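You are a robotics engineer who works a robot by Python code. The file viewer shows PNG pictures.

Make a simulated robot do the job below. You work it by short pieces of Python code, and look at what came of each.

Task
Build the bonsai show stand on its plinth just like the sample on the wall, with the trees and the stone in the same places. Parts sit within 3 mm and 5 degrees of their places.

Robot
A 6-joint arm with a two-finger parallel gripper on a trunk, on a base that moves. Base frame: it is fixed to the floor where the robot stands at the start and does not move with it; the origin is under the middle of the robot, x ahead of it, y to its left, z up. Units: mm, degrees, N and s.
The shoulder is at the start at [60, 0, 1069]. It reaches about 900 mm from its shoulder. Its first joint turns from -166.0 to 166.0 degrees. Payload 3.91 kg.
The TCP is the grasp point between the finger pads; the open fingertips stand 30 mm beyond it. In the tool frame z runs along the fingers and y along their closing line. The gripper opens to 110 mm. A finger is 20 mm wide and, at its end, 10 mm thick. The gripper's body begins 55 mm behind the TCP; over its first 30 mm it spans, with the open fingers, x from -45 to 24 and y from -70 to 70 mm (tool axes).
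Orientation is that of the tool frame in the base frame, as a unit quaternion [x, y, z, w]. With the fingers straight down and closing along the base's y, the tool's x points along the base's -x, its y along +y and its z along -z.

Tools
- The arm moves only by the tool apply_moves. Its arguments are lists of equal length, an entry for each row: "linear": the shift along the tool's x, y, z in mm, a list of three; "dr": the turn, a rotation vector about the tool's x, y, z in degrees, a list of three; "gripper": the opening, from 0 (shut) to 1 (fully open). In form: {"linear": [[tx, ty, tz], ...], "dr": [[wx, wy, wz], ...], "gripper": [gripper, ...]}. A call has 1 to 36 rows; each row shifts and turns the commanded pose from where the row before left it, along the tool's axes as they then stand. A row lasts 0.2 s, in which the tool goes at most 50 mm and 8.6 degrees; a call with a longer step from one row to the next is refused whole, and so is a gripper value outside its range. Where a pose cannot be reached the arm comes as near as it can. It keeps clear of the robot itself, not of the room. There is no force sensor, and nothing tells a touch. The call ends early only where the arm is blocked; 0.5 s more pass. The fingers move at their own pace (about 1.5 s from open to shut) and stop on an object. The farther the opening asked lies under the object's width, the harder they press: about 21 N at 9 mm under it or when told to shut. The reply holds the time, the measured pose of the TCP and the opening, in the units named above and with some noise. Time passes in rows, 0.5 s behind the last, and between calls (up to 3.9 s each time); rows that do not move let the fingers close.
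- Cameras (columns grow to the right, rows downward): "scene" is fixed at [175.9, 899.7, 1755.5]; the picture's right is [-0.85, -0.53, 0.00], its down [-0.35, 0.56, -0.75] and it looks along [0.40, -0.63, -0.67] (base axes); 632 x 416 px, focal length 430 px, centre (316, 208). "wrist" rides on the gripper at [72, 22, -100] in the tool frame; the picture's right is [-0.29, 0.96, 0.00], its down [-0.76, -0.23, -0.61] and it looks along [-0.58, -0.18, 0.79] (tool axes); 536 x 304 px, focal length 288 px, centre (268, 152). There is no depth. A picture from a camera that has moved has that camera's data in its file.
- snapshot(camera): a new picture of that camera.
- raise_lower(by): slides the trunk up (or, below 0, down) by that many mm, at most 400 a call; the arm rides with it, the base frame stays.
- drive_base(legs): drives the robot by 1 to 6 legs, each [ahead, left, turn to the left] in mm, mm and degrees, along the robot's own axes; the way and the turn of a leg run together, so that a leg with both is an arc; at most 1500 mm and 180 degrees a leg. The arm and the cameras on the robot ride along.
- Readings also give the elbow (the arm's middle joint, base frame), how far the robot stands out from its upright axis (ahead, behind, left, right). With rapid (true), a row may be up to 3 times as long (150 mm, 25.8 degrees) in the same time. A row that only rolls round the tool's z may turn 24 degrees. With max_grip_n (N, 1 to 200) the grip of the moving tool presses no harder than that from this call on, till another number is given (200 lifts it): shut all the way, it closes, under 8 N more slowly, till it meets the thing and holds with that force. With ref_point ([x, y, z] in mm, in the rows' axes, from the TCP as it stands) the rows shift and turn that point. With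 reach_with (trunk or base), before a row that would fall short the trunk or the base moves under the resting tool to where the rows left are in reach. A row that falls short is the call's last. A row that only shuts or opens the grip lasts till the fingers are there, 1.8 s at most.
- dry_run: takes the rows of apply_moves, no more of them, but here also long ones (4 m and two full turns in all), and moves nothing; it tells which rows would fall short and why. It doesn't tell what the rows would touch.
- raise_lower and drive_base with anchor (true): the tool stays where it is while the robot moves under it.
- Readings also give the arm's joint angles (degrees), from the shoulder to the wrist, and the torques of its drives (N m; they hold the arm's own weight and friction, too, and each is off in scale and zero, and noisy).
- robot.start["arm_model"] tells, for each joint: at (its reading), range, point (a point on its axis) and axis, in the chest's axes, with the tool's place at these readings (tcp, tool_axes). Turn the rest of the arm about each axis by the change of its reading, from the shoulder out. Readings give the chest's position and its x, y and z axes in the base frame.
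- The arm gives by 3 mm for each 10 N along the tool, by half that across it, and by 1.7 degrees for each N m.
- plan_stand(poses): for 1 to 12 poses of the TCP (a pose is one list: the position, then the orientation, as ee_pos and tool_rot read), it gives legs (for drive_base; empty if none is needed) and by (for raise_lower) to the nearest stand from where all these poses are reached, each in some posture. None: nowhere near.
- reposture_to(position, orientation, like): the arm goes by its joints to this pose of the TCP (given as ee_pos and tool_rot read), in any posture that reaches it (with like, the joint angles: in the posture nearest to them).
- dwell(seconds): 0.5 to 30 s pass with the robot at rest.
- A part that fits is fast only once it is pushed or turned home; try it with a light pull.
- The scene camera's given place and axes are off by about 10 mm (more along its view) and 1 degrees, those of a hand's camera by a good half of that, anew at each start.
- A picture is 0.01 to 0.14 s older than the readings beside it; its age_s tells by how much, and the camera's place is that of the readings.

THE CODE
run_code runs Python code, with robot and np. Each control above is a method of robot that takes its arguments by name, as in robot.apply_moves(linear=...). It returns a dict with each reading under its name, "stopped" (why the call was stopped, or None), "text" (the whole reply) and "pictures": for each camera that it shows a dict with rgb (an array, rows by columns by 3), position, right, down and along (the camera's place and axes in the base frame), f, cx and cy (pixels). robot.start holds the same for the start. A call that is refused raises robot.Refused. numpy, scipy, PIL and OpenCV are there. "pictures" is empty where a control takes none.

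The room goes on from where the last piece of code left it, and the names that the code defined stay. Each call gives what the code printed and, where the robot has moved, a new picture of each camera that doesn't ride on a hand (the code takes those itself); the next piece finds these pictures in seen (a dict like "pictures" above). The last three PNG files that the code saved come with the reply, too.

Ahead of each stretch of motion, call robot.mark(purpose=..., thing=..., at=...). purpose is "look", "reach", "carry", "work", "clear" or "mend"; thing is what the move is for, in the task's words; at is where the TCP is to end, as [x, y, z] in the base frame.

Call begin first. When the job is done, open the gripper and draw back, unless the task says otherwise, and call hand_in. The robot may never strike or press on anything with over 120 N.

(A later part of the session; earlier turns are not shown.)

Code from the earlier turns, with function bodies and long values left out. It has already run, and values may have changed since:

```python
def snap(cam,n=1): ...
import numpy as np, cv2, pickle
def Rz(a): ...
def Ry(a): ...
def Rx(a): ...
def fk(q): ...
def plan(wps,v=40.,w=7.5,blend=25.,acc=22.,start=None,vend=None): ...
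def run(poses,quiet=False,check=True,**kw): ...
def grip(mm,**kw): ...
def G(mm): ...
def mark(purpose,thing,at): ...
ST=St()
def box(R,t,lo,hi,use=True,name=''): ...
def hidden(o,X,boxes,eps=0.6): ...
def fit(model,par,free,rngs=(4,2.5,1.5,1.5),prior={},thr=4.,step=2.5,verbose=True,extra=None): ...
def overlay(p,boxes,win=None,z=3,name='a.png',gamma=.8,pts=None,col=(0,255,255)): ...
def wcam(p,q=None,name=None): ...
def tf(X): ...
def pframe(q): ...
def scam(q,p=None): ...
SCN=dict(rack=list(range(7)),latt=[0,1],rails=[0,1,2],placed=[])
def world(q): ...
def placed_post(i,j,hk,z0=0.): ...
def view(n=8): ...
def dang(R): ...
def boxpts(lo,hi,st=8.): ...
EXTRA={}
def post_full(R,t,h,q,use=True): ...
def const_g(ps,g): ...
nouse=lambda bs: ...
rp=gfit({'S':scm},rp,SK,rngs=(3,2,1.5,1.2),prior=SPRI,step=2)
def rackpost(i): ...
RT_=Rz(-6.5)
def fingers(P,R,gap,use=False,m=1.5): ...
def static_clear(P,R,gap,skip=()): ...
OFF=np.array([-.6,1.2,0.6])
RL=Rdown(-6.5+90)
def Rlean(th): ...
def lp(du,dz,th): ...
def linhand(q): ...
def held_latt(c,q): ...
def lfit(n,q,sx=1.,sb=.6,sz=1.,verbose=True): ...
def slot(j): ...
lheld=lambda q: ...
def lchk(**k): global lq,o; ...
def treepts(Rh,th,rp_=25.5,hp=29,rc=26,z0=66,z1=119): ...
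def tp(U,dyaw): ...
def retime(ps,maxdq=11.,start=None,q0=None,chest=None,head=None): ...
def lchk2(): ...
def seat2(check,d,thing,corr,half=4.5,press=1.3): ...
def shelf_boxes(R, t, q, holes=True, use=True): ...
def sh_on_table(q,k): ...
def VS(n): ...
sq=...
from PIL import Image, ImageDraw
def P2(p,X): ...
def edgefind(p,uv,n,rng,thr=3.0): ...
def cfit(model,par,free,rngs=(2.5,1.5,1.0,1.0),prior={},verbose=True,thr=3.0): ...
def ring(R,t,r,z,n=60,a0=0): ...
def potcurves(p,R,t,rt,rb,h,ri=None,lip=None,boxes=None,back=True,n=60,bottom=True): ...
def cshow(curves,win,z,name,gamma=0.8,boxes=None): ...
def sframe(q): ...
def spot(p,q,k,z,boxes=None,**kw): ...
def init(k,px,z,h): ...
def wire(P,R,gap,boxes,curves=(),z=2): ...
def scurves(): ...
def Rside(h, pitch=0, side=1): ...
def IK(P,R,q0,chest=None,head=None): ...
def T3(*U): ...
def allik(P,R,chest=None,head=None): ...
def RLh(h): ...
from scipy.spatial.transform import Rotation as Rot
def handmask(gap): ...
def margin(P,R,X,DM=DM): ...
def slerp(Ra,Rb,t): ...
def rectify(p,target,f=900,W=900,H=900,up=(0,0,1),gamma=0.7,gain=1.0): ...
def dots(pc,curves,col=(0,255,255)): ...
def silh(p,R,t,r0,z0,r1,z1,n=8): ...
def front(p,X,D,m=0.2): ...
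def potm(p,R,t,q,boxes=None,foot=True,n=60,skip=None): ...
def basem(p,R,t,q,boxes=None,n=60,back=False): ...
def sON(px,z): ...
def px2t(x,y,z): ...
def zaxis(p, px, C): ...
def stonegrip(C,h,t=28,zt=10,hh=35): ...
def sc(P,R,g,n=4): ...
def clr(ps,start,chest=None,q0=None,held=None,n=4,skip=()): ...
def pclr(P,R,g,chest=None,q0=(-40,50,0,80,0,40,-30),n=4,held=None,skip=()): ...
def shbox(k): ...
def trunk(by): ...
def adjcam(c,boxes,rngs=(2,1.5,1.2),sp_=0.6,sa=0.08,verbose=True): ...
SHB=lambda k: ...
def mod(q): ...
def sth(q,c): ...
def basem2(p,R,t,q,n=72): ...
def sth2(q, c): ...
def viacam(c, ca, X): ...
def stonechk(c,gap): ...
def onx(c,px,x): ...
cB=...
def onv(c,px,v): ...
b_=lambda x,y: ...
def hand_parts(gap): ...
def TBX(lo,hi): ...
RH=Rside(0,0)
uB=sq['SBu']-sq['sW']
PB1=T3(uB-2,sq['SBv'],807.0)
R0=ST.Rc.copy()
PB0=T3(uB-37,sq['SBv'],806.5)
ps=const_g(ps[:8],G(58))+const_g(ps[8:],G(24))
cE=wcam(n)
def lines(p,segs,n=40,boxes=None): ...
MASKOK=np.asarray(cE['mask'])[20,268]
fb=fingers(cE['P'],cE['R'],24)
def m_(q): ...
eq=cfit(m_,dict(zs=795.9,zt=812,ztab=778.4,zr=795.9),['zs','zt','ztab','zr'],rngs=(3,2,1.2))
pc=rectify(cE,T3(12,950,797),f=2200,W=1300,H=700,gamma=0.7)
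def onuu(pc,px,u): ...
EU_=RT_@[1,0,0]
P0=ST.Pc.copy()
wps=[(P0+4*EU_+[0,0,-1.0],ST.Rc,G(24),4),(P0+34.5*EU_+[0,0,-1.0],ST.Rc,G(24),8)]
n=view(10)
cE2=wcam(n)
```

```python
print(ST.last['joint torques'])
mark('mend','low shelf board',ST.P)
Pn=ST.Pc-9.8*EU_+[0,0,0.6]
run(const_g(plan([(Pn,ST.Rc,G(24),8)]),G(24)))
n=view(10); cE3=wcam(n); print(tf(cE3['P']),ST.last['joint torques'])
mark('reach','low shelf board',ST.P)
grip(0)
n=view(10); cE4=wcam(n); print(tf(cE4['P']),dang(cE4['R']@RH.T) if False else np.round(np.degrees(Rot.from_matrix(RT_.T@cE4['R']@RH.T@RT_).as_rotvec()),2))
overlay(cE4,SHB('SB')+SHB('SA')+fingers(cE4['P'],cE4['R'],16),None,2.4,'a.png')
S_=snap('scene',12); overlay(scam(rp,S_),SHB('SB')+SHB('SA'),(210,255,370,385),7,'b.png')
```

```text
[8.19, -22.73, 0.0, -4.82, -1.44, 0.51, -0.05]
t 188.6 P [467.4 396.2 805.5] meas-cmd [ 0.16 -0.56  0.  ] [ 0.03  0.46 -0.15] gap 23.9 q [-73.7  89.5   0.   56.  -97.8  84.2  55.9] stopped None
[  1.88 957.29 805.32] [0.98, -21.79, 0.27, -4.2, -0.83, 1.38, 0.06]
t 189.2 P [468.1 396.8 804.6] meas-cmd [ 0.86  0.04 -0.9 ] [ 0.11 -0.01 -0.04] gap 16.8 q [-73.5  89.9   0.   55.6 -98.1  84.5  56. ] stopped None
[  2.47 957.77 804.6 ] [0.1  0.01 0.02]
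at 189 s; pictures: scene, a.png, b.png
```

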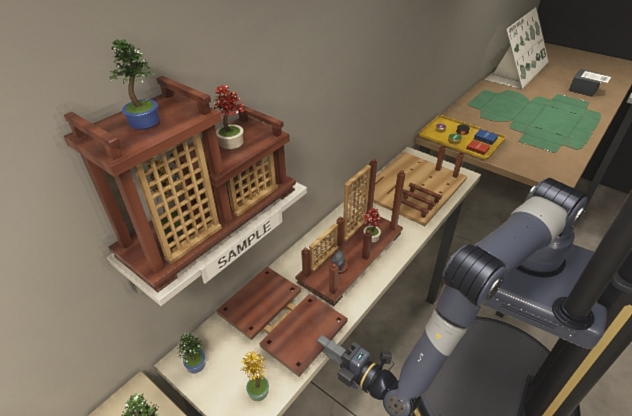

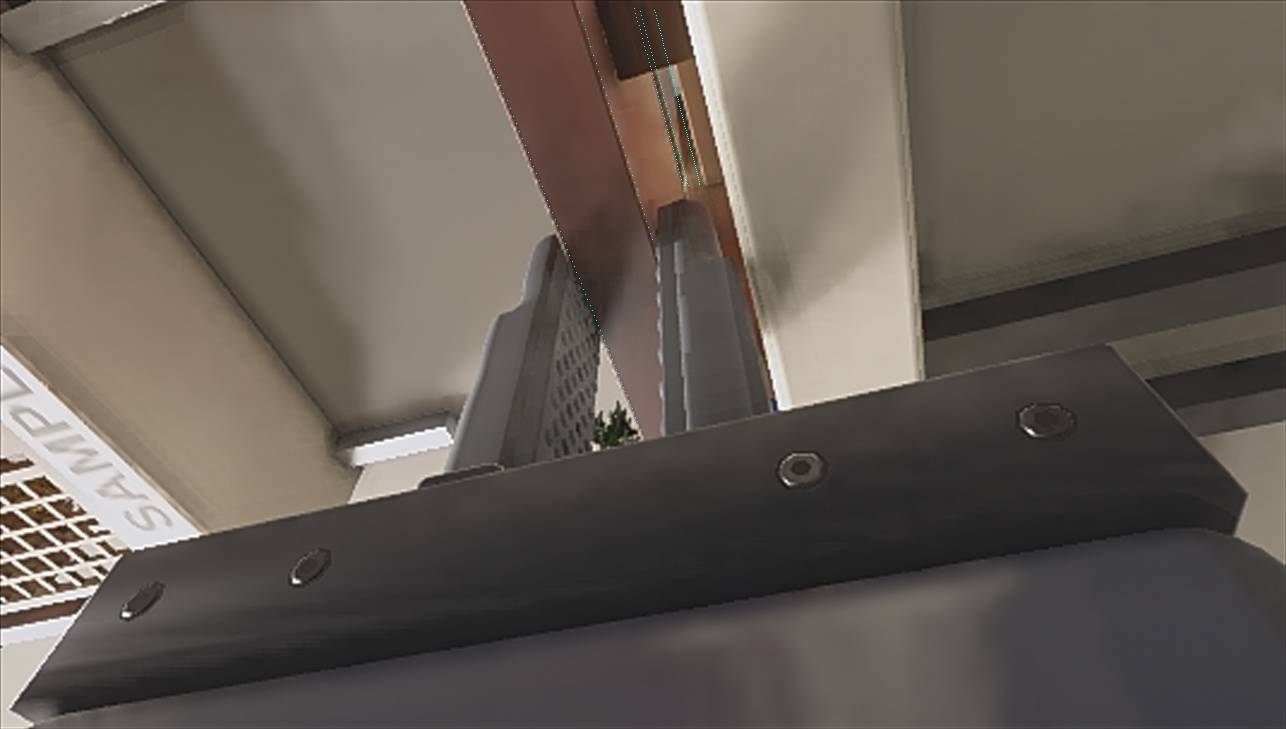

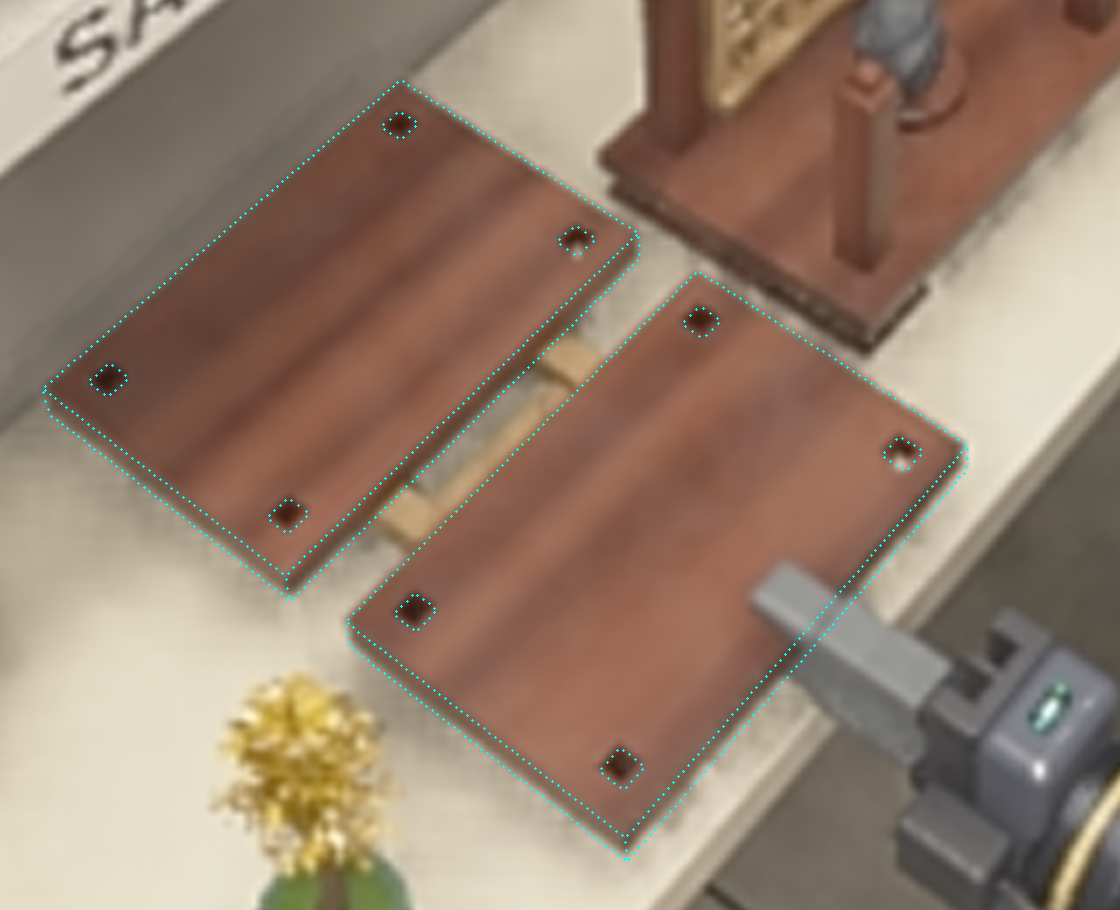

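```python
Sc_=scam(rp,S_)
def handb(P,R,gap): 
    return fingers(P,R,gap)+[box(R,P,[-46,-54,-112],[24,54,-55],use=False),box(R,P,[24,0,-160],[100,46,-85],use=False),box(R,P,[-45,-45,-250],[45,45,-110],use=False)]
sq2=fit(lambda q:[(Sc_,shelf_boxes(*sh_on_table(q,'SB'),q)+shelf_boxes(*sh_on_table(q,'SA'),q)+handb(cE4['P'],cE4['R'],17))],dict(sq),['SBu','SBv','SBa','SAu','SAv','SAa'],rngs=(1.5,1.2,1))
print({k:round(float(sq2[k]-sq[k]),2) for k in['SBu','SBv','SBa','SAu','SAv','SAa']})
RB,tB=sh_on_table(sq,'SB'); shR=cE4['R'].T@RB; shT=cE4['R'].T@(tB-cE4['P']); print(shT)
mark('carry','low shelf board',T3(rp['pu']-75,rp['pv']+80,917.5))
run(const_g(plan([(ST.Pc+[0,0,30],ST.Rc,0,10)]),0))
n=view(10); cE5=wcam(n)
def shpose(c,q):
    R=c['R']@shR; return R@Rz(q['hc'])@Ry(q['hb'])@Rx(q['ha']),None
def heldsh(c,q):
    R0=c['R']@shR; t0=c['P']+c['R']@shT; piv=t0+R0@[-sq['sW']+10,0,8]
    R=R0@Rz(q['hc'])@Ry(q['hb'])@Rx(q['ha']); return R,piv+R0@[q['hx'],q['hy'],q['hz']]+R@[sq['sW']-10,0,-8]
H0=dict(hx=0,hy=0,hz=0,ha=0,hb=0,hc=0)
overlay(cE5,shelf_boxes(*heldsh(cE5,H0),sq)+fingers(cE5['P'],cE5['R'],17),(180,0,360,200),5,'a.png')
```

```text
n [283] med [0.15]
SBu=79.06(0.16)  SBv=958.29(0.19)  SBa=-0.13(0.14)  SAu=237.64(0.18)  SAv=958.03(0.22)  SAa=-0.07(0.16)
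{'SBu': 1.53, 'SBv': -0.86, 'SBa': -0.03, 'SAu': 0.41, 'SAv': -0.73, 'SAa': -0.05}
[-1.46  8.68 75.07]
t 190.5 P [466.2 396.3 834.9] meas-cmd [-1.04 -0.46 -0.6 ] [0.18 0.16 0.02] gap 16.8 q [-73.7  85.2   0.   59.6 -97.8  84.2  55.3] stopped None
at 190 s; pictures: scene, a.png
```

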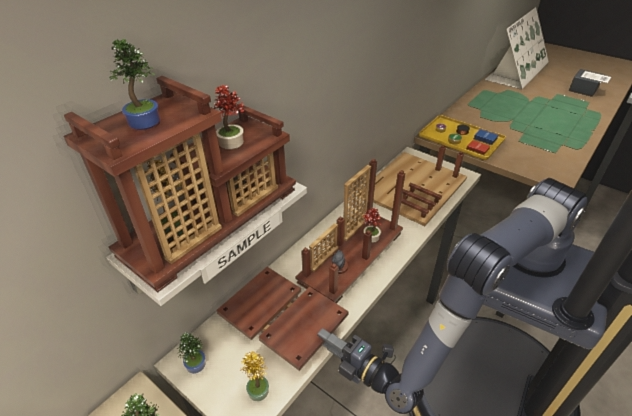

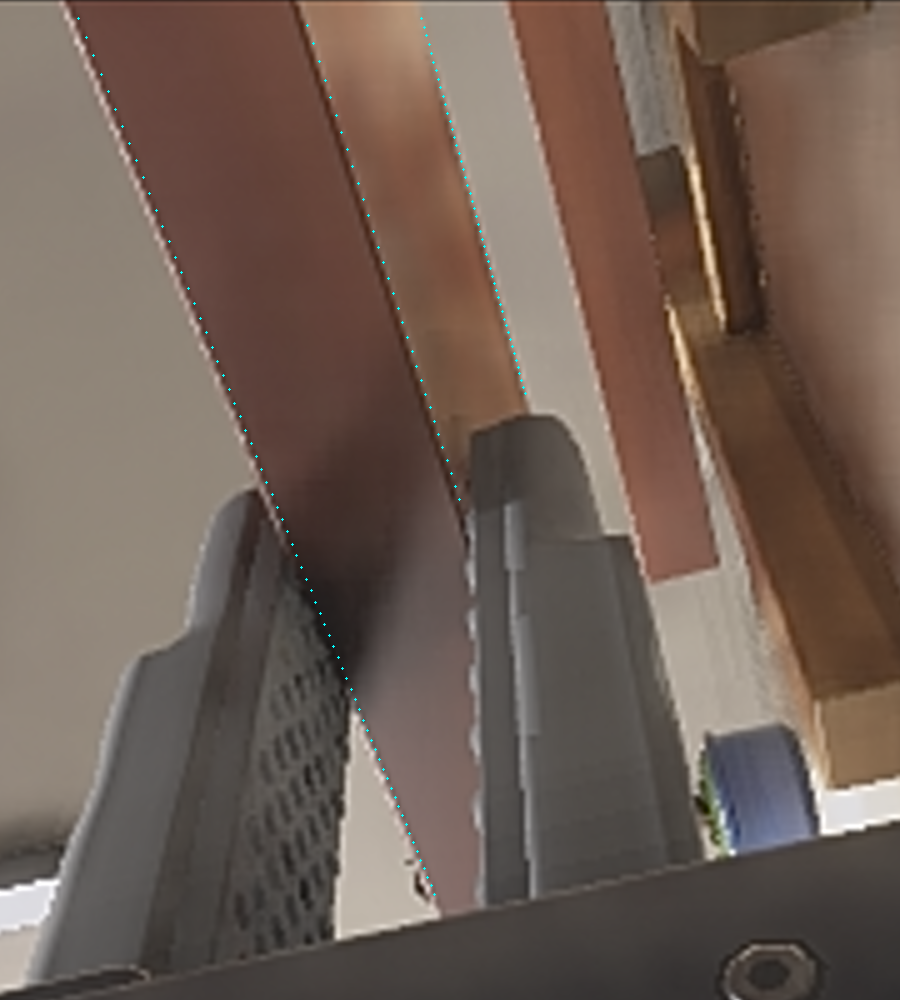

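```python
del EXTRA['shB']
sq['sT']=16.8
shP=boxpts(np.array([-sq['sW'],-sq['sL'],0]),np.array([sq['sW'],sq['sL'],16.8]),6.0)@shR.T+shT
Rpl,tpl=pframe(rp); print(Rpl,tpl)
TLOW=tpl+Rpl@[0,80,100]
Rt=Rpl@shR.T; Pt=TLOW-Rt@shT; print(tf(Pt),np.degrees(Rot.from_matrix(Rt.T@ST.Rc).magnitude()))
P0=ST.Pc.copy()
wps=[(T3(8,950,925),Rt,0,32),(T3(30,900,958),Rt,0,36),(Pt+RT_@[-6,22,38],Rt,0,36),(Pt+RT_@[0,1.5,14]-OFF,Rt,0,11)]
ps=const_g(plan(wps,blend=22,acc=14),0); print(len(ps),clr(ps,None,held=shP,n=8)); print(np.round([tf(p[0]) for p in ps]).tolist())
```

```text
[[ 0.99  0.11  0.  ]
 [-0.11  0.99 -0.  ]
 [-0.    0.    1.  ]] [575.2   78.1  809.09]
[ 69.01 731.86 917.78] 0.14128683969699343
14 4 row 13/14 (held, part@191,573,920) | 10 row 13/14 (held, part@192,813,910) | 10 row 13/14 (held, part@191,653,910) | 10 row 13/14 (held, part@96,813,910) | 10 row 13/14 (held, part@95,653,910) | 14 row 13/14 (held, part@192,813,858) | 14 row 13/14 (held, part@191,653,858) | 14 row 13/14 (held, part@96,813,858) | q min [ -73.   58.   61. -118.   82.   53.    0.] max [-55.  84. 108. -98.  85.  81.   0.] maxstep [3. 4. 7. 3. 1. 5.]
[[2.0, 957.0, 844.0], [3.0, 955.0, 866.0], [6.0, 953.0, 897.0], [10.0, 945.0, 924.0], [21.0, 920.0, 944.0], [32.0, 891.0, 957.0], [40.0, 857.0, 957.0], [47.0, 823.0, 957.0], [55.0, 789.0, 956.0], [61.0, 763.0, 955.0], [64.0, 752.0, 951.0], [66.0, 744.0, 945.0], [68.0, 737.0, 937.0], [70.0, 732.0, 931.0]]
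at 190 s; pictures: none, as the robot has not moved
```

```python
for b in placed_post(-1,1,'h1'): print(np.round(tf(b['c']),1),np.round(b['h'],1),b['use'])
print({k:round(float(v),2) for k,v in rp.items() if not (k[0]=='w' and k[1].isdigit())})
print(SCN['rack'],len(SCN['placed']),SCN['latt'],SCN['rails'])
overlay(cB,world(rp),(120,0,260,110),8,'a.png')
```

```text
Traceback (most recent call last):
  File "code137", line 1, in <module>
    for b in placed_post(-1,1,'h1'): print(np.round(tf(b['c']),1),np.round(b['h'],1),b['use'])
             ~~~~~~~~~~~^^^^^^^^^^^
TypeError: 'function' object is not iterable
at 190 s; pictures: none, as the robot has not moved
```

```python
for b in placed_post(-1,1,'h1')(rp): print(np.round(tf(b['c']),1),np.round(b['h'],1),b['use'])
print({k:round(float(v),2) for k,v in rp.items() if not (k[0]=='w' and k[1].isdigit())})
print(SCN['rack'],len(SCN['placed']),SCN['latt'],SCN['rails'])
overlay(cB,world(rp),(140,20,240,110),11,'a.png')
```

```text
[ 96.2 813.4 858.9] [ 8.6  8.6 49.8] True
[ 96.2 813.4 910.7] [5.  5.  1.9] False
{'rx': 396.46, 'ry': -494.32, 'rz': 795.91, 'ryaw': -6.54, 'rt': 17.53, 'rw': 269.92, 'rl': 329.69, 'tx': 359.39, 'ty': -555.38, 'tyaw': -6.53, 'tw': 318.94, 'a': 8.62, 'b': 5.0, 'tt': 3.86, 'h1': 99.67, 'H': 216.73, 'p0x': 434.75, 'p0y': -468.53, 'p0a': 0.1, 'p1x': 441.85, 'p1y': -409.17, 'p1a': -0.03, 'p2x': 448.59, 'p2y': -349.61, 'p2a': 1.4, 'p3x': 504.13, 'p3y': -476.51, 'p3a': 0.19, 'p4x': 510.9, 'p4y': -417.02, 'p4a': 0.08, 'p5x': 517.77, 'p5y': -357.6, 'p5a': 0.14, 'p6x': 583.67, 'p6y': -485.72, 'p6a': 0.46, 'p7x': 590.51, 'p7y': -426.08, 'p7a': 0.55, 'mx': -1.58, 'my': 2.66, 'mz': -7.92, 'ma': 0.12, 'mb': 0.07, 'mc': -0.36, 'k1': 0.0, 'mf': 0.0, 'lfu': 10.94, 'lfv': 58.77, 'lft': 7.94, 'lt': 5.5, 'lw':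 58.34, 'l0u': 275.89, 'l0v': 298.61, 'l0h': 215.09, 'l1u': 210.85, 'l1v': 298.87, 'l1h': 98.01, 'pu': 143.91, 'pv': 653.34, 'pz': 809.09, 'pyaw': -6.52, 'pw': 69.91, 'pl': 184.93, 'pt': 14.0, 'hu': 48.0, 'hv': 160.0, 'hs': 5.48, 'su': 48.0, 'sv': 80.0, 'sl': 40.6, 'sw': 3.49, 'sx': 7.03, 'sy': -3.94, 'sz': 4.84, 'sa': -0.44, 'sb': -0.87, 'sc': 0.01, 'gx': -1.84, 'gy': -0.19, 'gz': 200.0, 'ga': -0.14, 'gb': 0.11, 'gc': 0.0, 'ral': 61.58, 'raw': 6.51, 'ra0': 20.68, 'ra1': 31.21, 'raf': 6.72, 'rag': 6.68, 'r0u': 100.64, 'r0v': 273.15, 'r1u': 100.73, 'r1v': 321.09, 'r2u': 100.89, 'r2v': 369.06, 'A1u': 0.24, 'A1v': -1.01, 'A1a': 2.87, 'hz2': 11.0, 'A2u': 0.0, 'A2v': 0.0, 'A2a': 0.0, 'B1u': 0.0, 'B1v': 0.0, 'B1a': 0.0, 'B2u': 0.0, 'B2v': 0.0, 'B2a': 0.0, 'B3u': 0.0, 'B3v': 0.0, 'B3a': 0.0, 'B4u': 0.0, 'B4v': 0.0, 'B4a': 0.0, 'sT': 16.5, 'sW': 65.0, 'sL': 98.0, 'sz0': 797.0, 'SAu': 236.5, 'SAv': 958.5, 'SAa': 0.0, 'SBu': 76.0, 'SBv': 958.5, 'SBa': 0.0}
[0, 3] 8 [] [0, 1, 2]
at 190 s; pictures: a.png
```

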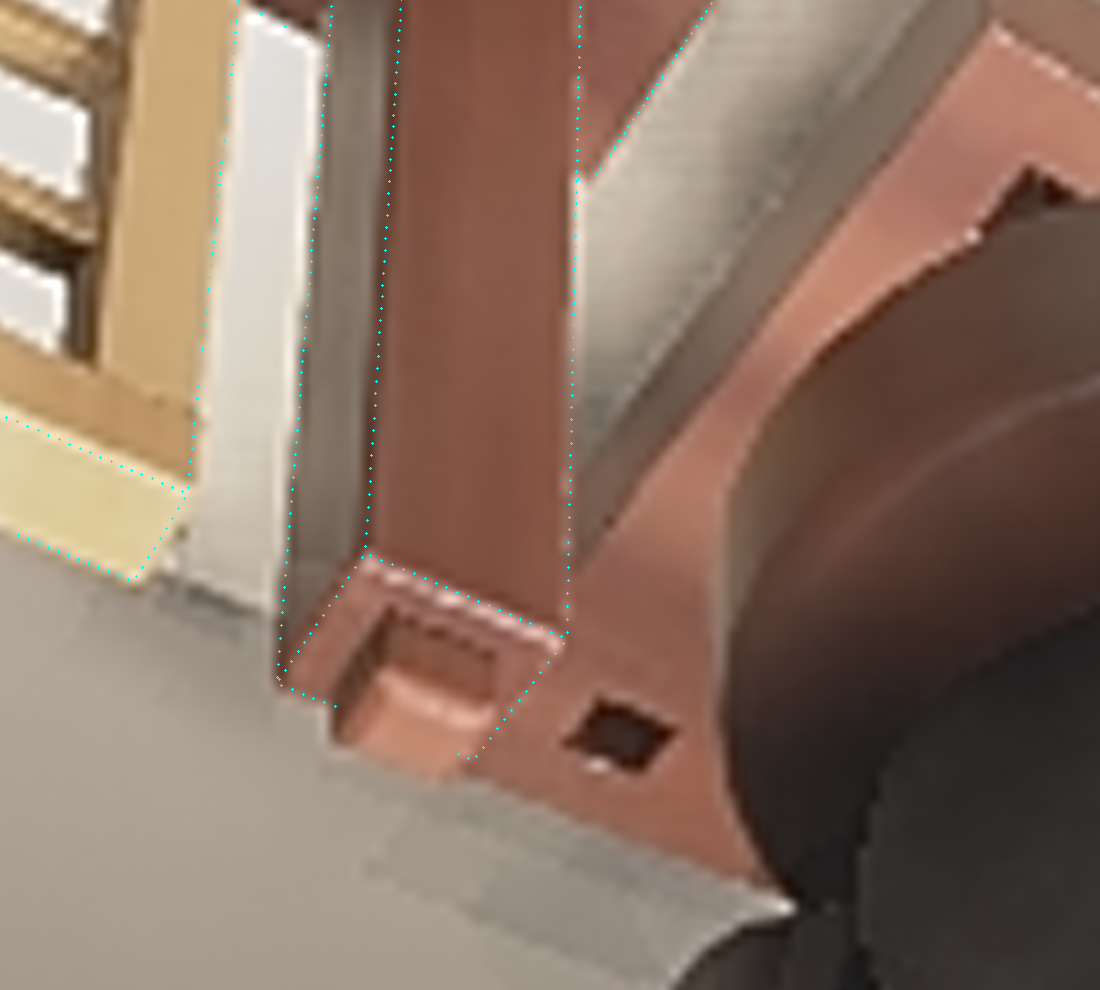

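```python
mark('carry','low shelf board',Pt)
run(ps)
def shcheck(T,gap=17,free=('hx','hy','hc'),hq=None,show=True,nscene=16,extra=[]):
    n=view(10); c=wcam(n); S_=snap('scene',nscene); Sc_=scam(rp,S_)
    hq=dict(H0 if hq is None else hq); W=world(rp)+extra
    hb=handb(c['P'],c['R'],gap); oth=sum([EXTRA[k] for k in EXTRA if k in('stone','redpot','redcrown')],[])
    ca=adjcam(c,W+nouse(shelf_boxes(*heldsh(c,hq),sq))+fingers(c['P'],c['R'],gap)+oth,sp_=1.0,sa=0.1,verbose=show)
    Sa=adjcam(Sc_,W+nouse(shelf_boxes(*heldsh(c,hq),sq))+hb+oth,rngs=(1.5,1.2,1),sp_=1.0,sa=0.03,verbose=show)
    q1=fit(lambda q:[(Sa,shelf_boxes(*heldsh(c,q),sq)+nouse(W)+hb+oth)],dict(hq),list(free),rngs=(1.5,1.2,1),verbose=show)
    def rep_(R,t): return np.round(np.r_[Rpl.T@(t-T),np.degrees(Rot.from_matrix(Rpl.T@R).as_rotvec())],2)
    R,t=heldsh(c,hq); a=rep_(R,t)
    M=lambda p:np.array([p['right'],p['down'],p['along']]).T
    b=rep_(M(ca)@M(c).T@R,viacam(c,ca,t)); s=rep_(*heldsh(c,q1))
    print('by reading',a,'\nby hand cam',b,'\nby scene  ',s)
    shcheck.v=(c,ca,Sa,q1); return a,b,s
a,b,s=shcheck(TLOW)
c,ca,Sa,q1=shcheck.v
overlay(ca,world(rp)+shelf_boxes(*heldsh(c,H0),sq)+fingers(c['P'],c['R'],17),(150,0,536,220),3.4,'a.png')
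overlay(Sa,world(rp)+shelf_boxes(*heldsh(c,q1),sq)+handb(c['P'],c['R'],17),(280,190,410,310),9,'b.png')
```

```text
t 193.6 P [510.6 162.4 928.3] meas-cmd [ 0.3  -2.38 -2.88] [ 0.13  0.1  -0.13] gap 16.8 q [ -55.1   61.9    0.   108.2 -117.9   85.2   81.5] stopped None
n [230] med [0.16]
cx_=-1.54(0.42)  cy_=-0.53(0.41)  cz_=-0.60(0.35)  ca=-0.04(0.05)  cb=0.01(0.08)  cc=0.11(0.09)
n [682] med [0.2]
cx_=-0.19(0.51)  cy_=0.13(0.59)  cz_=-0.30(0.65)  ca=-0.01(0.02)  cb=0.01(0.02)  cc=0.00(0.02)
n [115] med [0.23]
hx=-0.52(0.27)  hy=0.41(0.39)  hc=-0.11(0.25)
by reading [ 2.2  -1.85 10.41  0.05  0.18 -0.04] 
by hand cam [ 0.6  -2.19  9.75  0.01  0.19  0.07] 
by scene   [ 1.68 -1.55 10.41  0.05  0.18 -0.15]
at 194 s; pictures: scene, a.png, b.png
```

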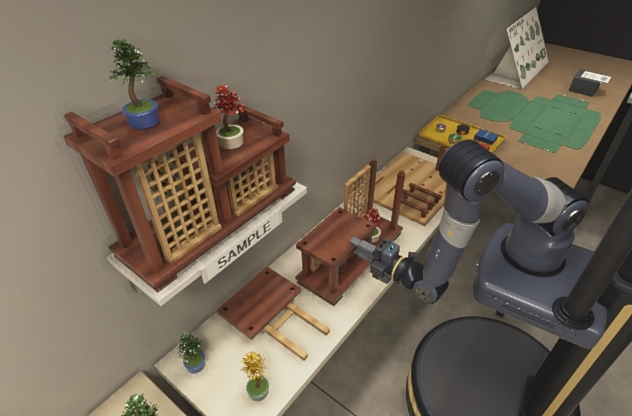

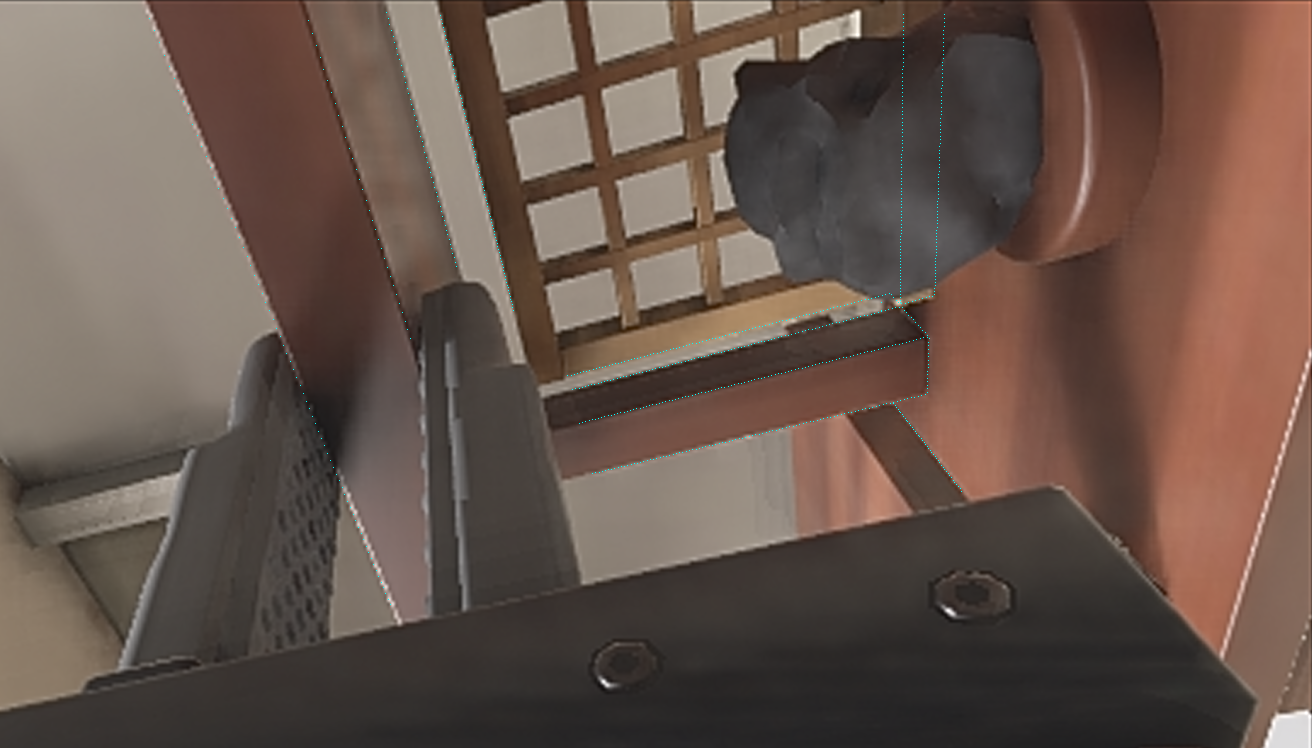

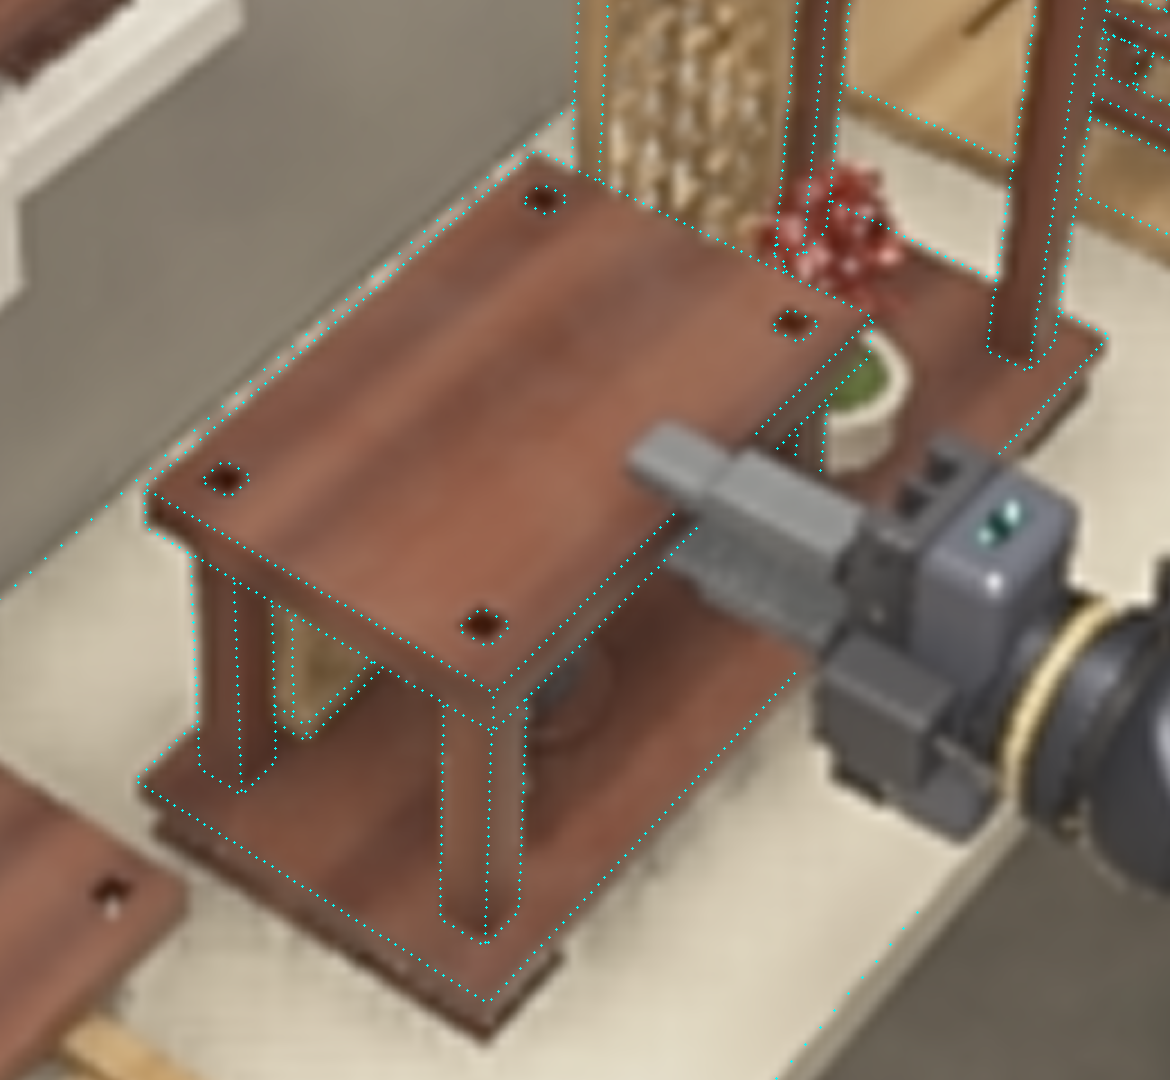

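```python
d=Rpl@[-1.5*0.7,1.9*0.65,-0.5]
run([(ST.Pc+d,ST.Rc,0)])
a,b,s=shcheck(TLOW,show=False)
```

```text
t 194.1 P [509.3 165.1 929.4] meas-cmd [-0.1  -1.02 -1.28] [ 0.08  0.16 -0.07] gap 16.8 q [ -55.3   61.8    0.   108.2 -117.6   85.1   81.3] stopped None
by reading [ 0.27  0.76 11.24 -0.01  0.17  0.01] 
by hand cam [-0.52 -1.02 10.16 -0.02  0.22  0.07] 
by scene   [ 0.42  0.02 11.24 -0.01  0.17 -0.27]
at 194 s; pictures: scene
```

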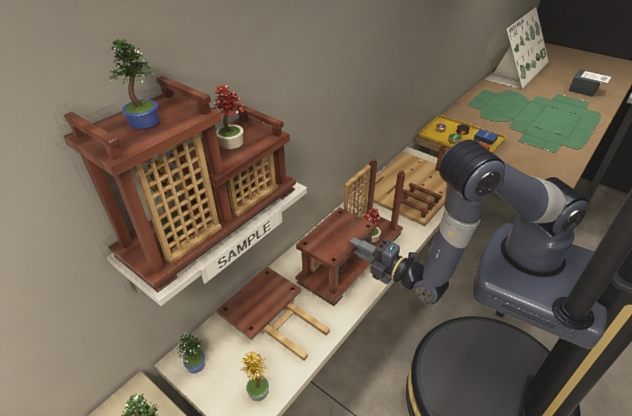

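```python
mark('work','low shelf board',Pt)
run(const_g(plan([(ST.Pc+[0,0,-13.0],ST.Rc,0,3.3)]),0))
a,b,s=shcheck(TLOW,show=False); print(ST.last['joint torques'])
c,ca,Sa,q1=shcheck.v
hq_=fit(lambda q:[(ca,shelf_boxes(*heldsh(ca|{'P':c['P'],'R':c['R']},q),sq)+nouse(world(rp))+fingers(c['P'],c['R'],17))],dict(H0),['hz','hb'],rngs=(3,2,1.2))
overlay(ca,world(rp)+shelf_boxes(Rpl,TLOW,sq)+fingers(c['P'],c['R'],17),(150,0,536,220),3.4,'a.png')
```

```text
t 195.4 P [508.8 164.9 919. ] meas-cmd [-0.6  -1.22  1.32] [-0.   -0.24 -0.14] gap 16.8 q [ -55.5   64.1    0.   107.  -117.5   86.1   82.2] stopped None
by reading [-0.31  0.38  0.94 -0.05 -0.3  -0.11] 
by hand cam [-1.14 -0.7   0.23  0.05 -0.24 -0.08] 
by scene   [ 1.11  0.01  0.95 -0.05 -0.3   0.06]
[-0.86, -15.8, -0.12, -0.72, -0.19, 0.78, 0.0]
n [138] med [0.15]
hz=-0.74(0.02)  hb=-0.05(0.03)
at 195 s; pictures: scene, a.png
```

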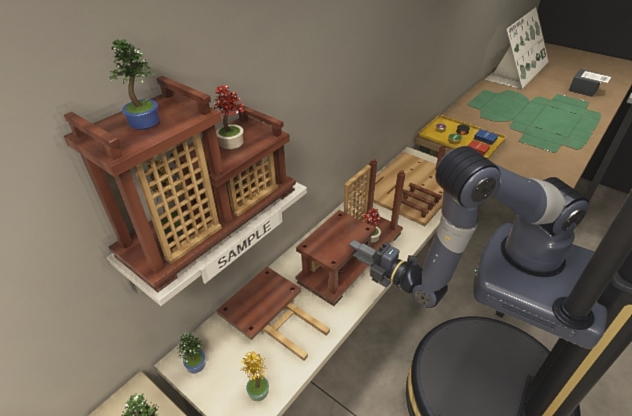

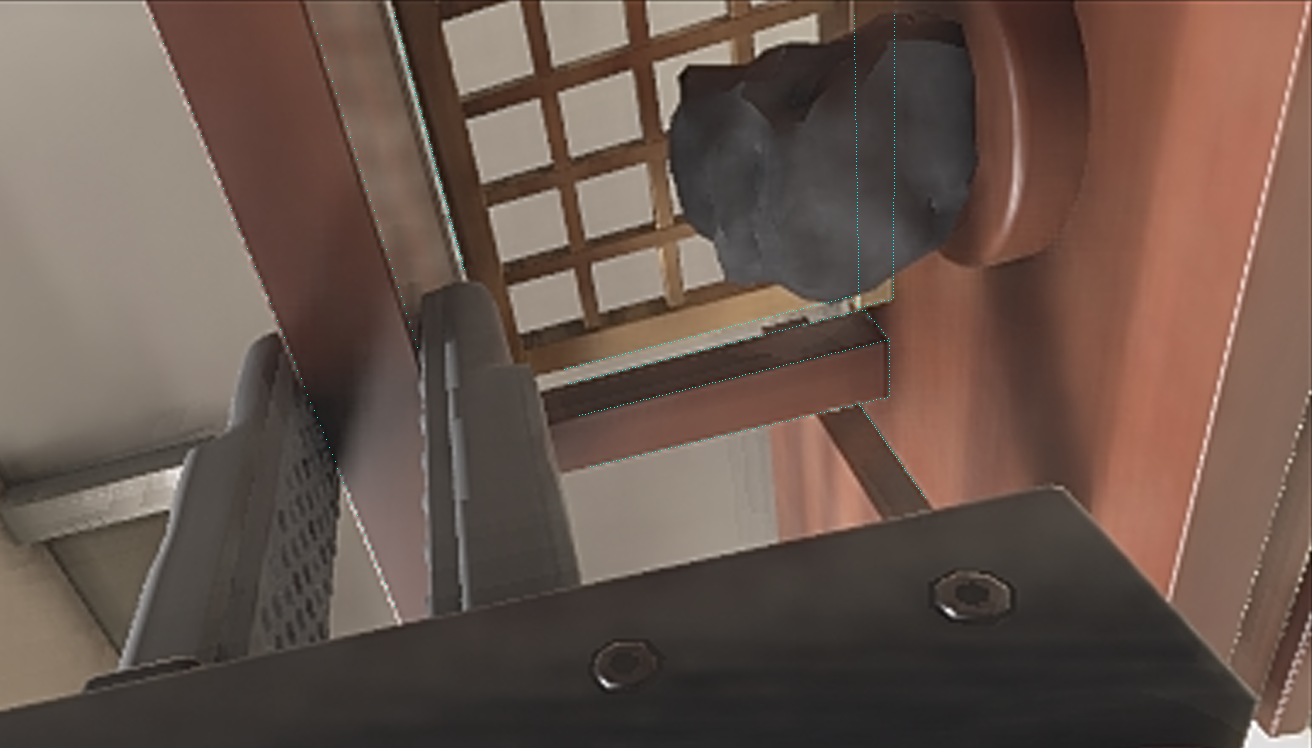

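```python
TH=16.8
def lowshelf(q): return shelf_boxes(Rpl,tpl+Rpl@[0,80,99.8],sq)
SCN['placed'].append(lowshelf)
print(rackpost(0),tf(rackpost(0)) if np.ndim(rackpost(0))==1 else '')
for b in post_full(np.eye(3),np.zeros(3),99.7,rp): print(np.round(b['c'],1),np.round(b['h'],1),b['use'])
def rackpose(i): return Rz(rp['ryaw']+rp['p%da'%i]),np.array([rp['p%dx'%i],rp['p%dy'%i],rp['rz']])
RLx=RT_@np.array([[0,-1,0],[-1,0,0],[0,0,-1.]]); print(np.degrees(Rot.from_matrix(RLx.T@RL).magnitude()))
Rp0,tp0=rackpose(0); Pg=tp0+[0,0,62]
P0=ST.Pc.copy(); R0=ST.Rc.copy()
wps=[(P0-36*EU_,R0,G(36),22),(T3(-20,640,945),slerp(R0,RLx,0.35),G(36)),(T3(-15,420,965),slerp(R0,RLx,0.9),G(36)),(Pg+[0,0,105]-OFF,RLx,G(36)),(Pg+[0,0,40]-OFF,RLx,G(36),25),(Pg-OFF,RLx,G(36),14)]
ps=const_g(plan(wps,start=(P0,R0,G(36)),blend=30),G(36))
print(len(ps),clr(ps,(P0,R0,G(36)),n=8)); print(np.round([tf(p[0]) for p in ps]).tolist())
```

```text
[ 434.75 -468.53  795.91] [ 65.26  94.46 795.91]
[ 0.   0.  49.8] [ 8.6  8.6 49.8] True
[  0.    0.  101.6] [5.  5.  1.9] False
[ 0.   0.  -3.8] [5.  5.  3.8] False
1.1491176224328462e-14
28 9 row 23/28 (finger, part@65,94,845) | 9 row 1/28 (finger, part@144,733,917) | 12 row 23/28 (finger, part@65,94,897) | 13 row 27/28 (body, part@65,94,897) | 17 row 27/28 (body, part@135,94,897) | 17 row 27/28 (body, part@65,94,845) | 18 row 27/28 (body, part@135,94,845) | 27 row 27/28 (finger, part@135,94,845) | q min [ -62.    8.   79. -116.   13. -134.    0.] max [ 50.  64. 139.   4.  87.  85.   0.] maxstep [12.  8.  7. 52. 12. 62.]
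[[56.0, 733.0, 918.0], [37.0, 732.0, 918.0], [24.0, 718.0, 922.0], [12.0, 696.0, 929.0], [-1.0, 674.0, 935.0], [-13.0, 652.0, 941.0], [-19.0, 626.0, 946.0], [-19.0, 594.0, 949.0], [-18.0, 561.0, 952.0], [-17.0, 529.0, 955.0], [-17.0, 496.0, 958.0], [-16.0, 463.0, 961.0], [-15.0, 431.0, 964.0], [-9.0, 395.0, 965.0], [1.0, 357.0, 964.0], [10.0, 319.0, 964.0], [19.0, 281.0, 964.0], [29.0, 243.0, 964.0], [38.0, 205.0, 963.0], [48.0, 167.0, 963.0], [57.0, 129.0, 963.0], [64.0, 102.0, 956.0], [66.0, 94.0, 939.0], [66.0, 93.0, 915.0], [66.0, 93.0, 895.0], [66.0, 93.0, 881.0], [66.0, 93.0, 868.0], [66.0, 93.0, 857.0]]
at 195 s; pictures: none, as the robot has not moved
```

```python
def jpath(qs,chest=None,head=None,n=40):
    ch=ST.chest if chest is None else chest
    out=[]
    for q in qs:
        P,R=fk(np.array(q,float))[:2]; out.append((ch+Rz(-ST.head)@P,Rz(-ST.head)@R))
    return out
Pq,Rq=jpath([ST.q])[0]; print(Pq-ST.P,np.degrees(Rot.from_matrix(Rq.T@ST.R).magnitude()))
for mid in[[(T3(15,700,950),0.4),(T3(15,610,985),0.9),(T3(10,480,985),1.0)],[(T3(20,715,945),0.4),(T3(30,650,975),0.85),(T3(15,490,975),1.0)]]:
    wps=[(P0-36*EU_,R0,G(36),22)]+[(p,slerp(R0,RLx,t),G(36)) for p,t in mid]+[(Pg+[0,0,105]-OFF,RLx,G(36)),(Pg+[0,0,40]-OFF,RLx,G(36),25),(Pg-OFF,RLx,G(36),14)]
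    ps=const_g(plan(wps,start=(P0,R0,G(36)),blend=30),G(36))
    print(len(ps),clr(ps,(P0,R0,G(36)),n=5))
    q=ST.q.copy(); L=[]
    for p in ps: q=IK(p[0],p[1],q)[0]; L.append(np.round(q[[0,3,4,5,6]]).astype(int).tolist())
    print(L)
```

```text
[ 2.72 -2.21  0.03] 0.39407400324750336
32 9 row 27/32 (finger, part@65,94,845) | 9 row 1/32 (finger, part@144,733,917) | 12 row 27/32 (finger, part@65,94,897) | 13 row 31/32 (body, part@65,94,897) | 17 row 31/32 (body, part@135,94,897) | q min [ -61.   15.   79. -116.   28. -134.    0.] max [ 50.  64. 120.   0.  87.  84.   0.] maxstep [ 8.  6.  6. 21.  9. 25.]
[[-58, 108, -116, 87, 83], [-60, 110, -113, 87, 84], [-61, 113, -111, 81, 82], [-61, 116, -110, 73, 79], [-59, 118, -108, 64, 74], [-58, 119, -104, 55, 68], [-55, 120, -98, 46, 58], [-51, 120, -89, 38, 46], [-46, 120, -75, 31, 28], [-41, 119, -55, 28, 4], [-36, 117, -34, 30, -20], [-31, 114, -17, 35, -39], [-25, 112, -7, 43, -53], [-19, 113, -4, 45, -62], [-12, 114, -1, 47, -71], [-4, 114, 0, 49, -79], [4, 114, 0, 50, -87], [11, 113, 0, 50, -94], [18, 112, 0, 50, -101], [24, 109, 0, 50, -107], [30, 106, 0, 51, -113], [35, 102, 0, 52, -118], [39, 97, 0, 53, -123], [43, 91, 0, 55, -127], [47, 85, 0, 57, -130], [49, 80, 0, 59, -133], [50, 79, 0, 57, -133], [50, 80, 0, 54, -134], [50, 80, 0, 52, -134], [50, 80, 0, 50, -134], [50, 80, 0, 48, -134], [50, 80, 0, 47, -134]]
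33 9 row 28/33 (finger, part@65,94,845) | 9 row 1/33 (finger, part@144,733,917) | 12 row 28/33 (finger, part@65,94,897) | 13 row 32/33 (body, part@65,94,897) | 15 row 17/33 (body, part@95,493,917) | q min [ -61.   18.   79. -116.   30. -134.    0.] max [ 50.  64. 117.   0.  87.  84.   0.] maxstep [ 7.  6.  6. 20.  9. 23.]
[[-58, 108, -116, 87, 83], [-60, 109, -113, 87, 84], [-61, 112, -111, 82, 82], [-61, 114, -110, 73, 79], [-60, 116, -107, 64, 74], [-58, 117, -104, 56, 67], [-56, 117, -98, 47, 59], [-52, 117, -89, 39, 47], [-48, 116, -76, 33, 31], [-43, 115, -58, 30, 9], [-39, 113, -38, 30, -14], [-34, 110, -21, 35, -33], [-29, 109, -11, 39, -46], [-23, 111, -7, 41, -56], [-16, 113, -3, 43, -65], [-9, 114, -1, 46, -74], [-2, 114, 0, 49, -82], [5, 114, 0, 48, -89], [12, 113, 0, 48, -96], [19, 111, 0, 49, -102], [25, 108, 0, 49, -108], [31, 105, 0, 50, -114], [36, 101, 0, 52, -119], [40, 96, 0, 53, -123], [44, 90, 0, 55, -127], [47, 85, 0, 58, -131], [50, 80, 0, 59, -133], [50, 79, 0, 57, -133], [50, 80, 0, 54, -134], [50, 80, 0, 52, -134], [50, 80, 0, 50, -134], [50, 80, 0, 48, -134], [50, 80, 0, 47, -134]]
at 195 s; pictures: none, as the robot has not moved
```

```python
mid=[(T3(15,700,950),0.4),(T3(15,610,985),0.9),(T3(5,480,985),1.0)]
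wps=[(P0-36*EU_,R0,G(36),22)]+[(p,slerp(R0,RLx,t),G(36)) for p,t in mid]+[(Pg+[0,0,105]-OFF,RLx,G(36)),(Pg+[0,0,40]-OFF,RLx,G(36),25),(Pg-OFF,RLx,G(36),12)]
ps=const_g(plan(wps,start=(P0,R0,G(36)),blend=30),G(36))
ps=const_g(retime(ps,maxdq=14,start=(P0,R0,G(36))),G(36)); print(len(ps),clr(ps,(P0,R0,G(36)),n=5))
mark('clear','low shelf board',P0-36*EU_)
grip(36)
mark('reach','short post',Pg)
run(ps[:36]) if len(ps)<=36 else run(ps)
def postcheck(i,gap=36):
    n=view(8); c=wcam(n); ca=adjcam(c,world(rp)+fingers(c['P'],c['R'],gap),sp_=1.0,sa=0.1,verbose=False)
    Rp,tp_=rackpose(i); Pt_=viacam(c,ca,c['P']); print('TCP - post base (u,v,z): reading',RT_.T@(c['P']-tp_),'camera',RT_.T@(Pt_-tp_))
    return c,ca,RT_.T@(Pt_-tp_)
c,ca,e=postcheck(0)
overlay(ca,world(rp)+fingers(c['P'],c['R'],36),None,2.4,'a.png')
```

```text
36 9 row 31/36 (finger, part@65,94,845) | 9 row 1/36 (finger, part@144,733,917) | 12 row 30/36 (finger, part@65,94,897) | 13 row 35/36 (body, part@65,94,897) | 17 row 35/36 (body, part@135,94,897) | q min [ -61.   15.   79. -116.   28. -134.    0.] max [ 50.  64. 120.   0.  87.  84.   0.] maxstep [ 7.  6.  6. 12.  9. 14.]
t 195.9 P [510.  165.5 917.3] meas-cmd [ 0.6  -0.62 -0.38] [-0.05 -0.06 -0.19] gap 36.1 q [ -55.4   64.3    0.   106.9 -117.5   86.1   82.3] stopped None
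t 204.0 P [ 437.4 -472.   855.5] meas-cmd [ 2.05 -2.27 -1.81] [ 0.07 -0.25 -0.15] gap 36.1 q [  50.1   52.8    0.    80.2    0.3   46.8 -133.5] stopped None
TCP - post base (u,v,z): reading [ 2.83 -2.89 59.16] camera [ 3.02 -3.02 59.49]
at 204 s; pictures: scene, a.png
```

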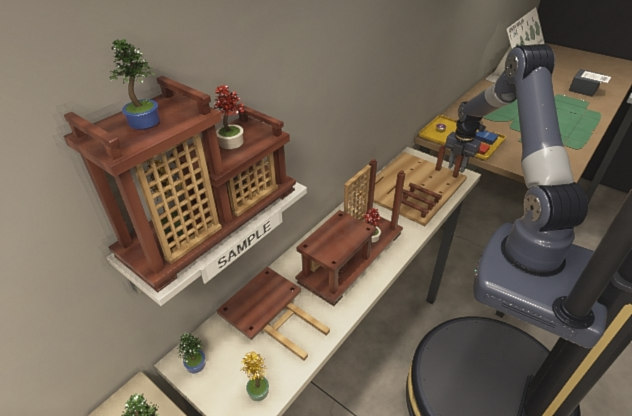

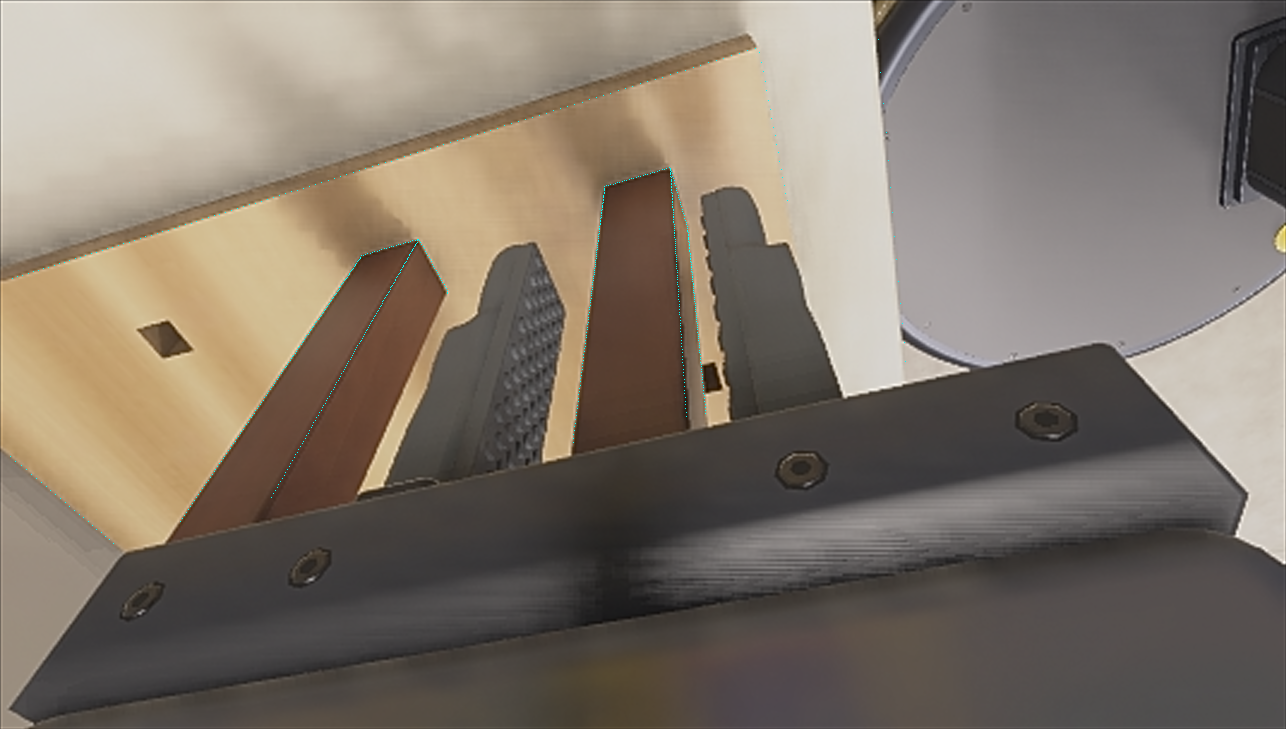

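```python
run([(ST.Pc+RT_@[-0.62*e[0],-0.62*e[1],1.0],ST.Rc,G(36))])
c,ca,e=postcheck(0)
```

```text
t 204.5 P [ 435.7 -470.2  856.1] meas-cmd [ 2.   -2.54 -2.21] [ 0.07 -0.25 -0.15] gap 36.1 q [  50.    52.6    0.    80.7    0.3   46.6 -133.4] stopped None
TCP - post base (u,v,z): reading [ 1.8  -1.37 60.05] camera [ 1.6  -0.99 60.29]
at 205 s; pictures: scene
```

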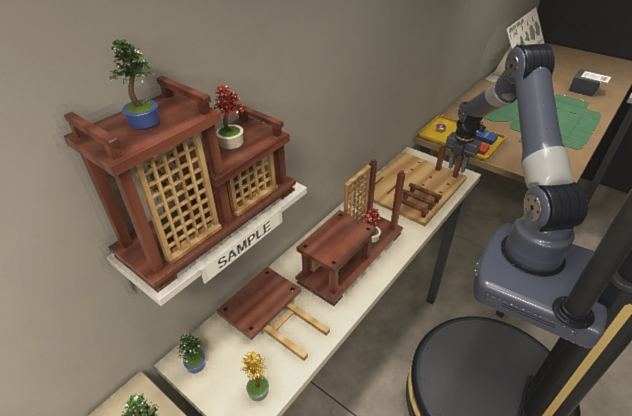

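```python
Pn=ST.Pc+RT_@[-0.8*e[0],-0.6*e[1],0]
run([(Pn,ST.Rc,G(36)),(Pn,ST.Rc,0)])
assert 15<ST.gap<19.5, ST.gap
n=view(8); cP=wcam(n)
Rp0,tp0=rackpose(0); poR=cP['R'].T@Rp0; poT=cP['R'].T@(tp0-cP['P']); print(poT)
HUP=lambda i:tpl+Rpl@[48*i,0,99.8+TH]
mark('carry','short post',HUP(1)+[0,0,60])
run(const_g(plan([(ST.Pc+[0,0,11],ST.Rc,0,5),(ST.Pc+[0,0,40],ST.Rc,0,16)],blend=2),0))
SCN['rack']=[3]
def heldpost(c,q):
    R0=c['R']@poR; t0=c['P']+c['R']@poT; piv=t0+R0@[0,0,60]
    R=R0@Rz(q['hc'])@Ry(q['hb'])@Rx(q['ha']); return R,piv+R0@[q['hx'],q['hy'],q['hz']]-R@[0,0,60]
def postin():
    global poR,poT
    n=view(10); c=wcam(n)
    mk=lambda q:[(c,post_full(*heldpost(c,q),99.7,rp)+fingers(c['P'],c['R'],ST.gap))]
    q=fit(mk,dict(H0),['hx','hy','hz','ha','hb'],rngs=(3,2,1.2,1),prior=dict(hx=(0,1),hy=(0,1),hz=(0,0.7),ha=(0,1),hb=(0,1)))
    overlay(c,mk(q)[0][1],(180,20,380,220),5,'a.png')
    R,t=heldpost(c,q); poR=c['R'].T@R; poT=c['R'].T@(t-c['P']); print('in hand',poT,np.degrees(np.arccos(-poR[2,2])))
postin()
```

```text
t 205.4 P [ 434.3 -468.   855.7] meas-cmd [ 1.8  -1.08 -2.61] [-0.01 -0.16 -0.15] gap 17.8 q [  50.    52.4    0.    81.     0.2   46.6 -133.4] stopped None
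[ 0.47  0.52 60.17]
t 206.9 P [ 435.9 -469.1  895.6] meas-cmd [ 3.4  -2.18 -2.71] [ 0.07 -0.25 -0.15] gap 17.8 q [  49.9   48.     0.    80.6    0.2   51.3 -133.3] stopped None
n [104] med [0.24]
hx=0.58(0.16)  hy=-0.04(0.31)  hz=0.21(0.61)  ha=-0.05(0.35)  hb=0.17(0.18)
in hand [ 0.56  0.12 59.96] 0.37642128565007005
at 207 s; pictures: scene, a.png
```

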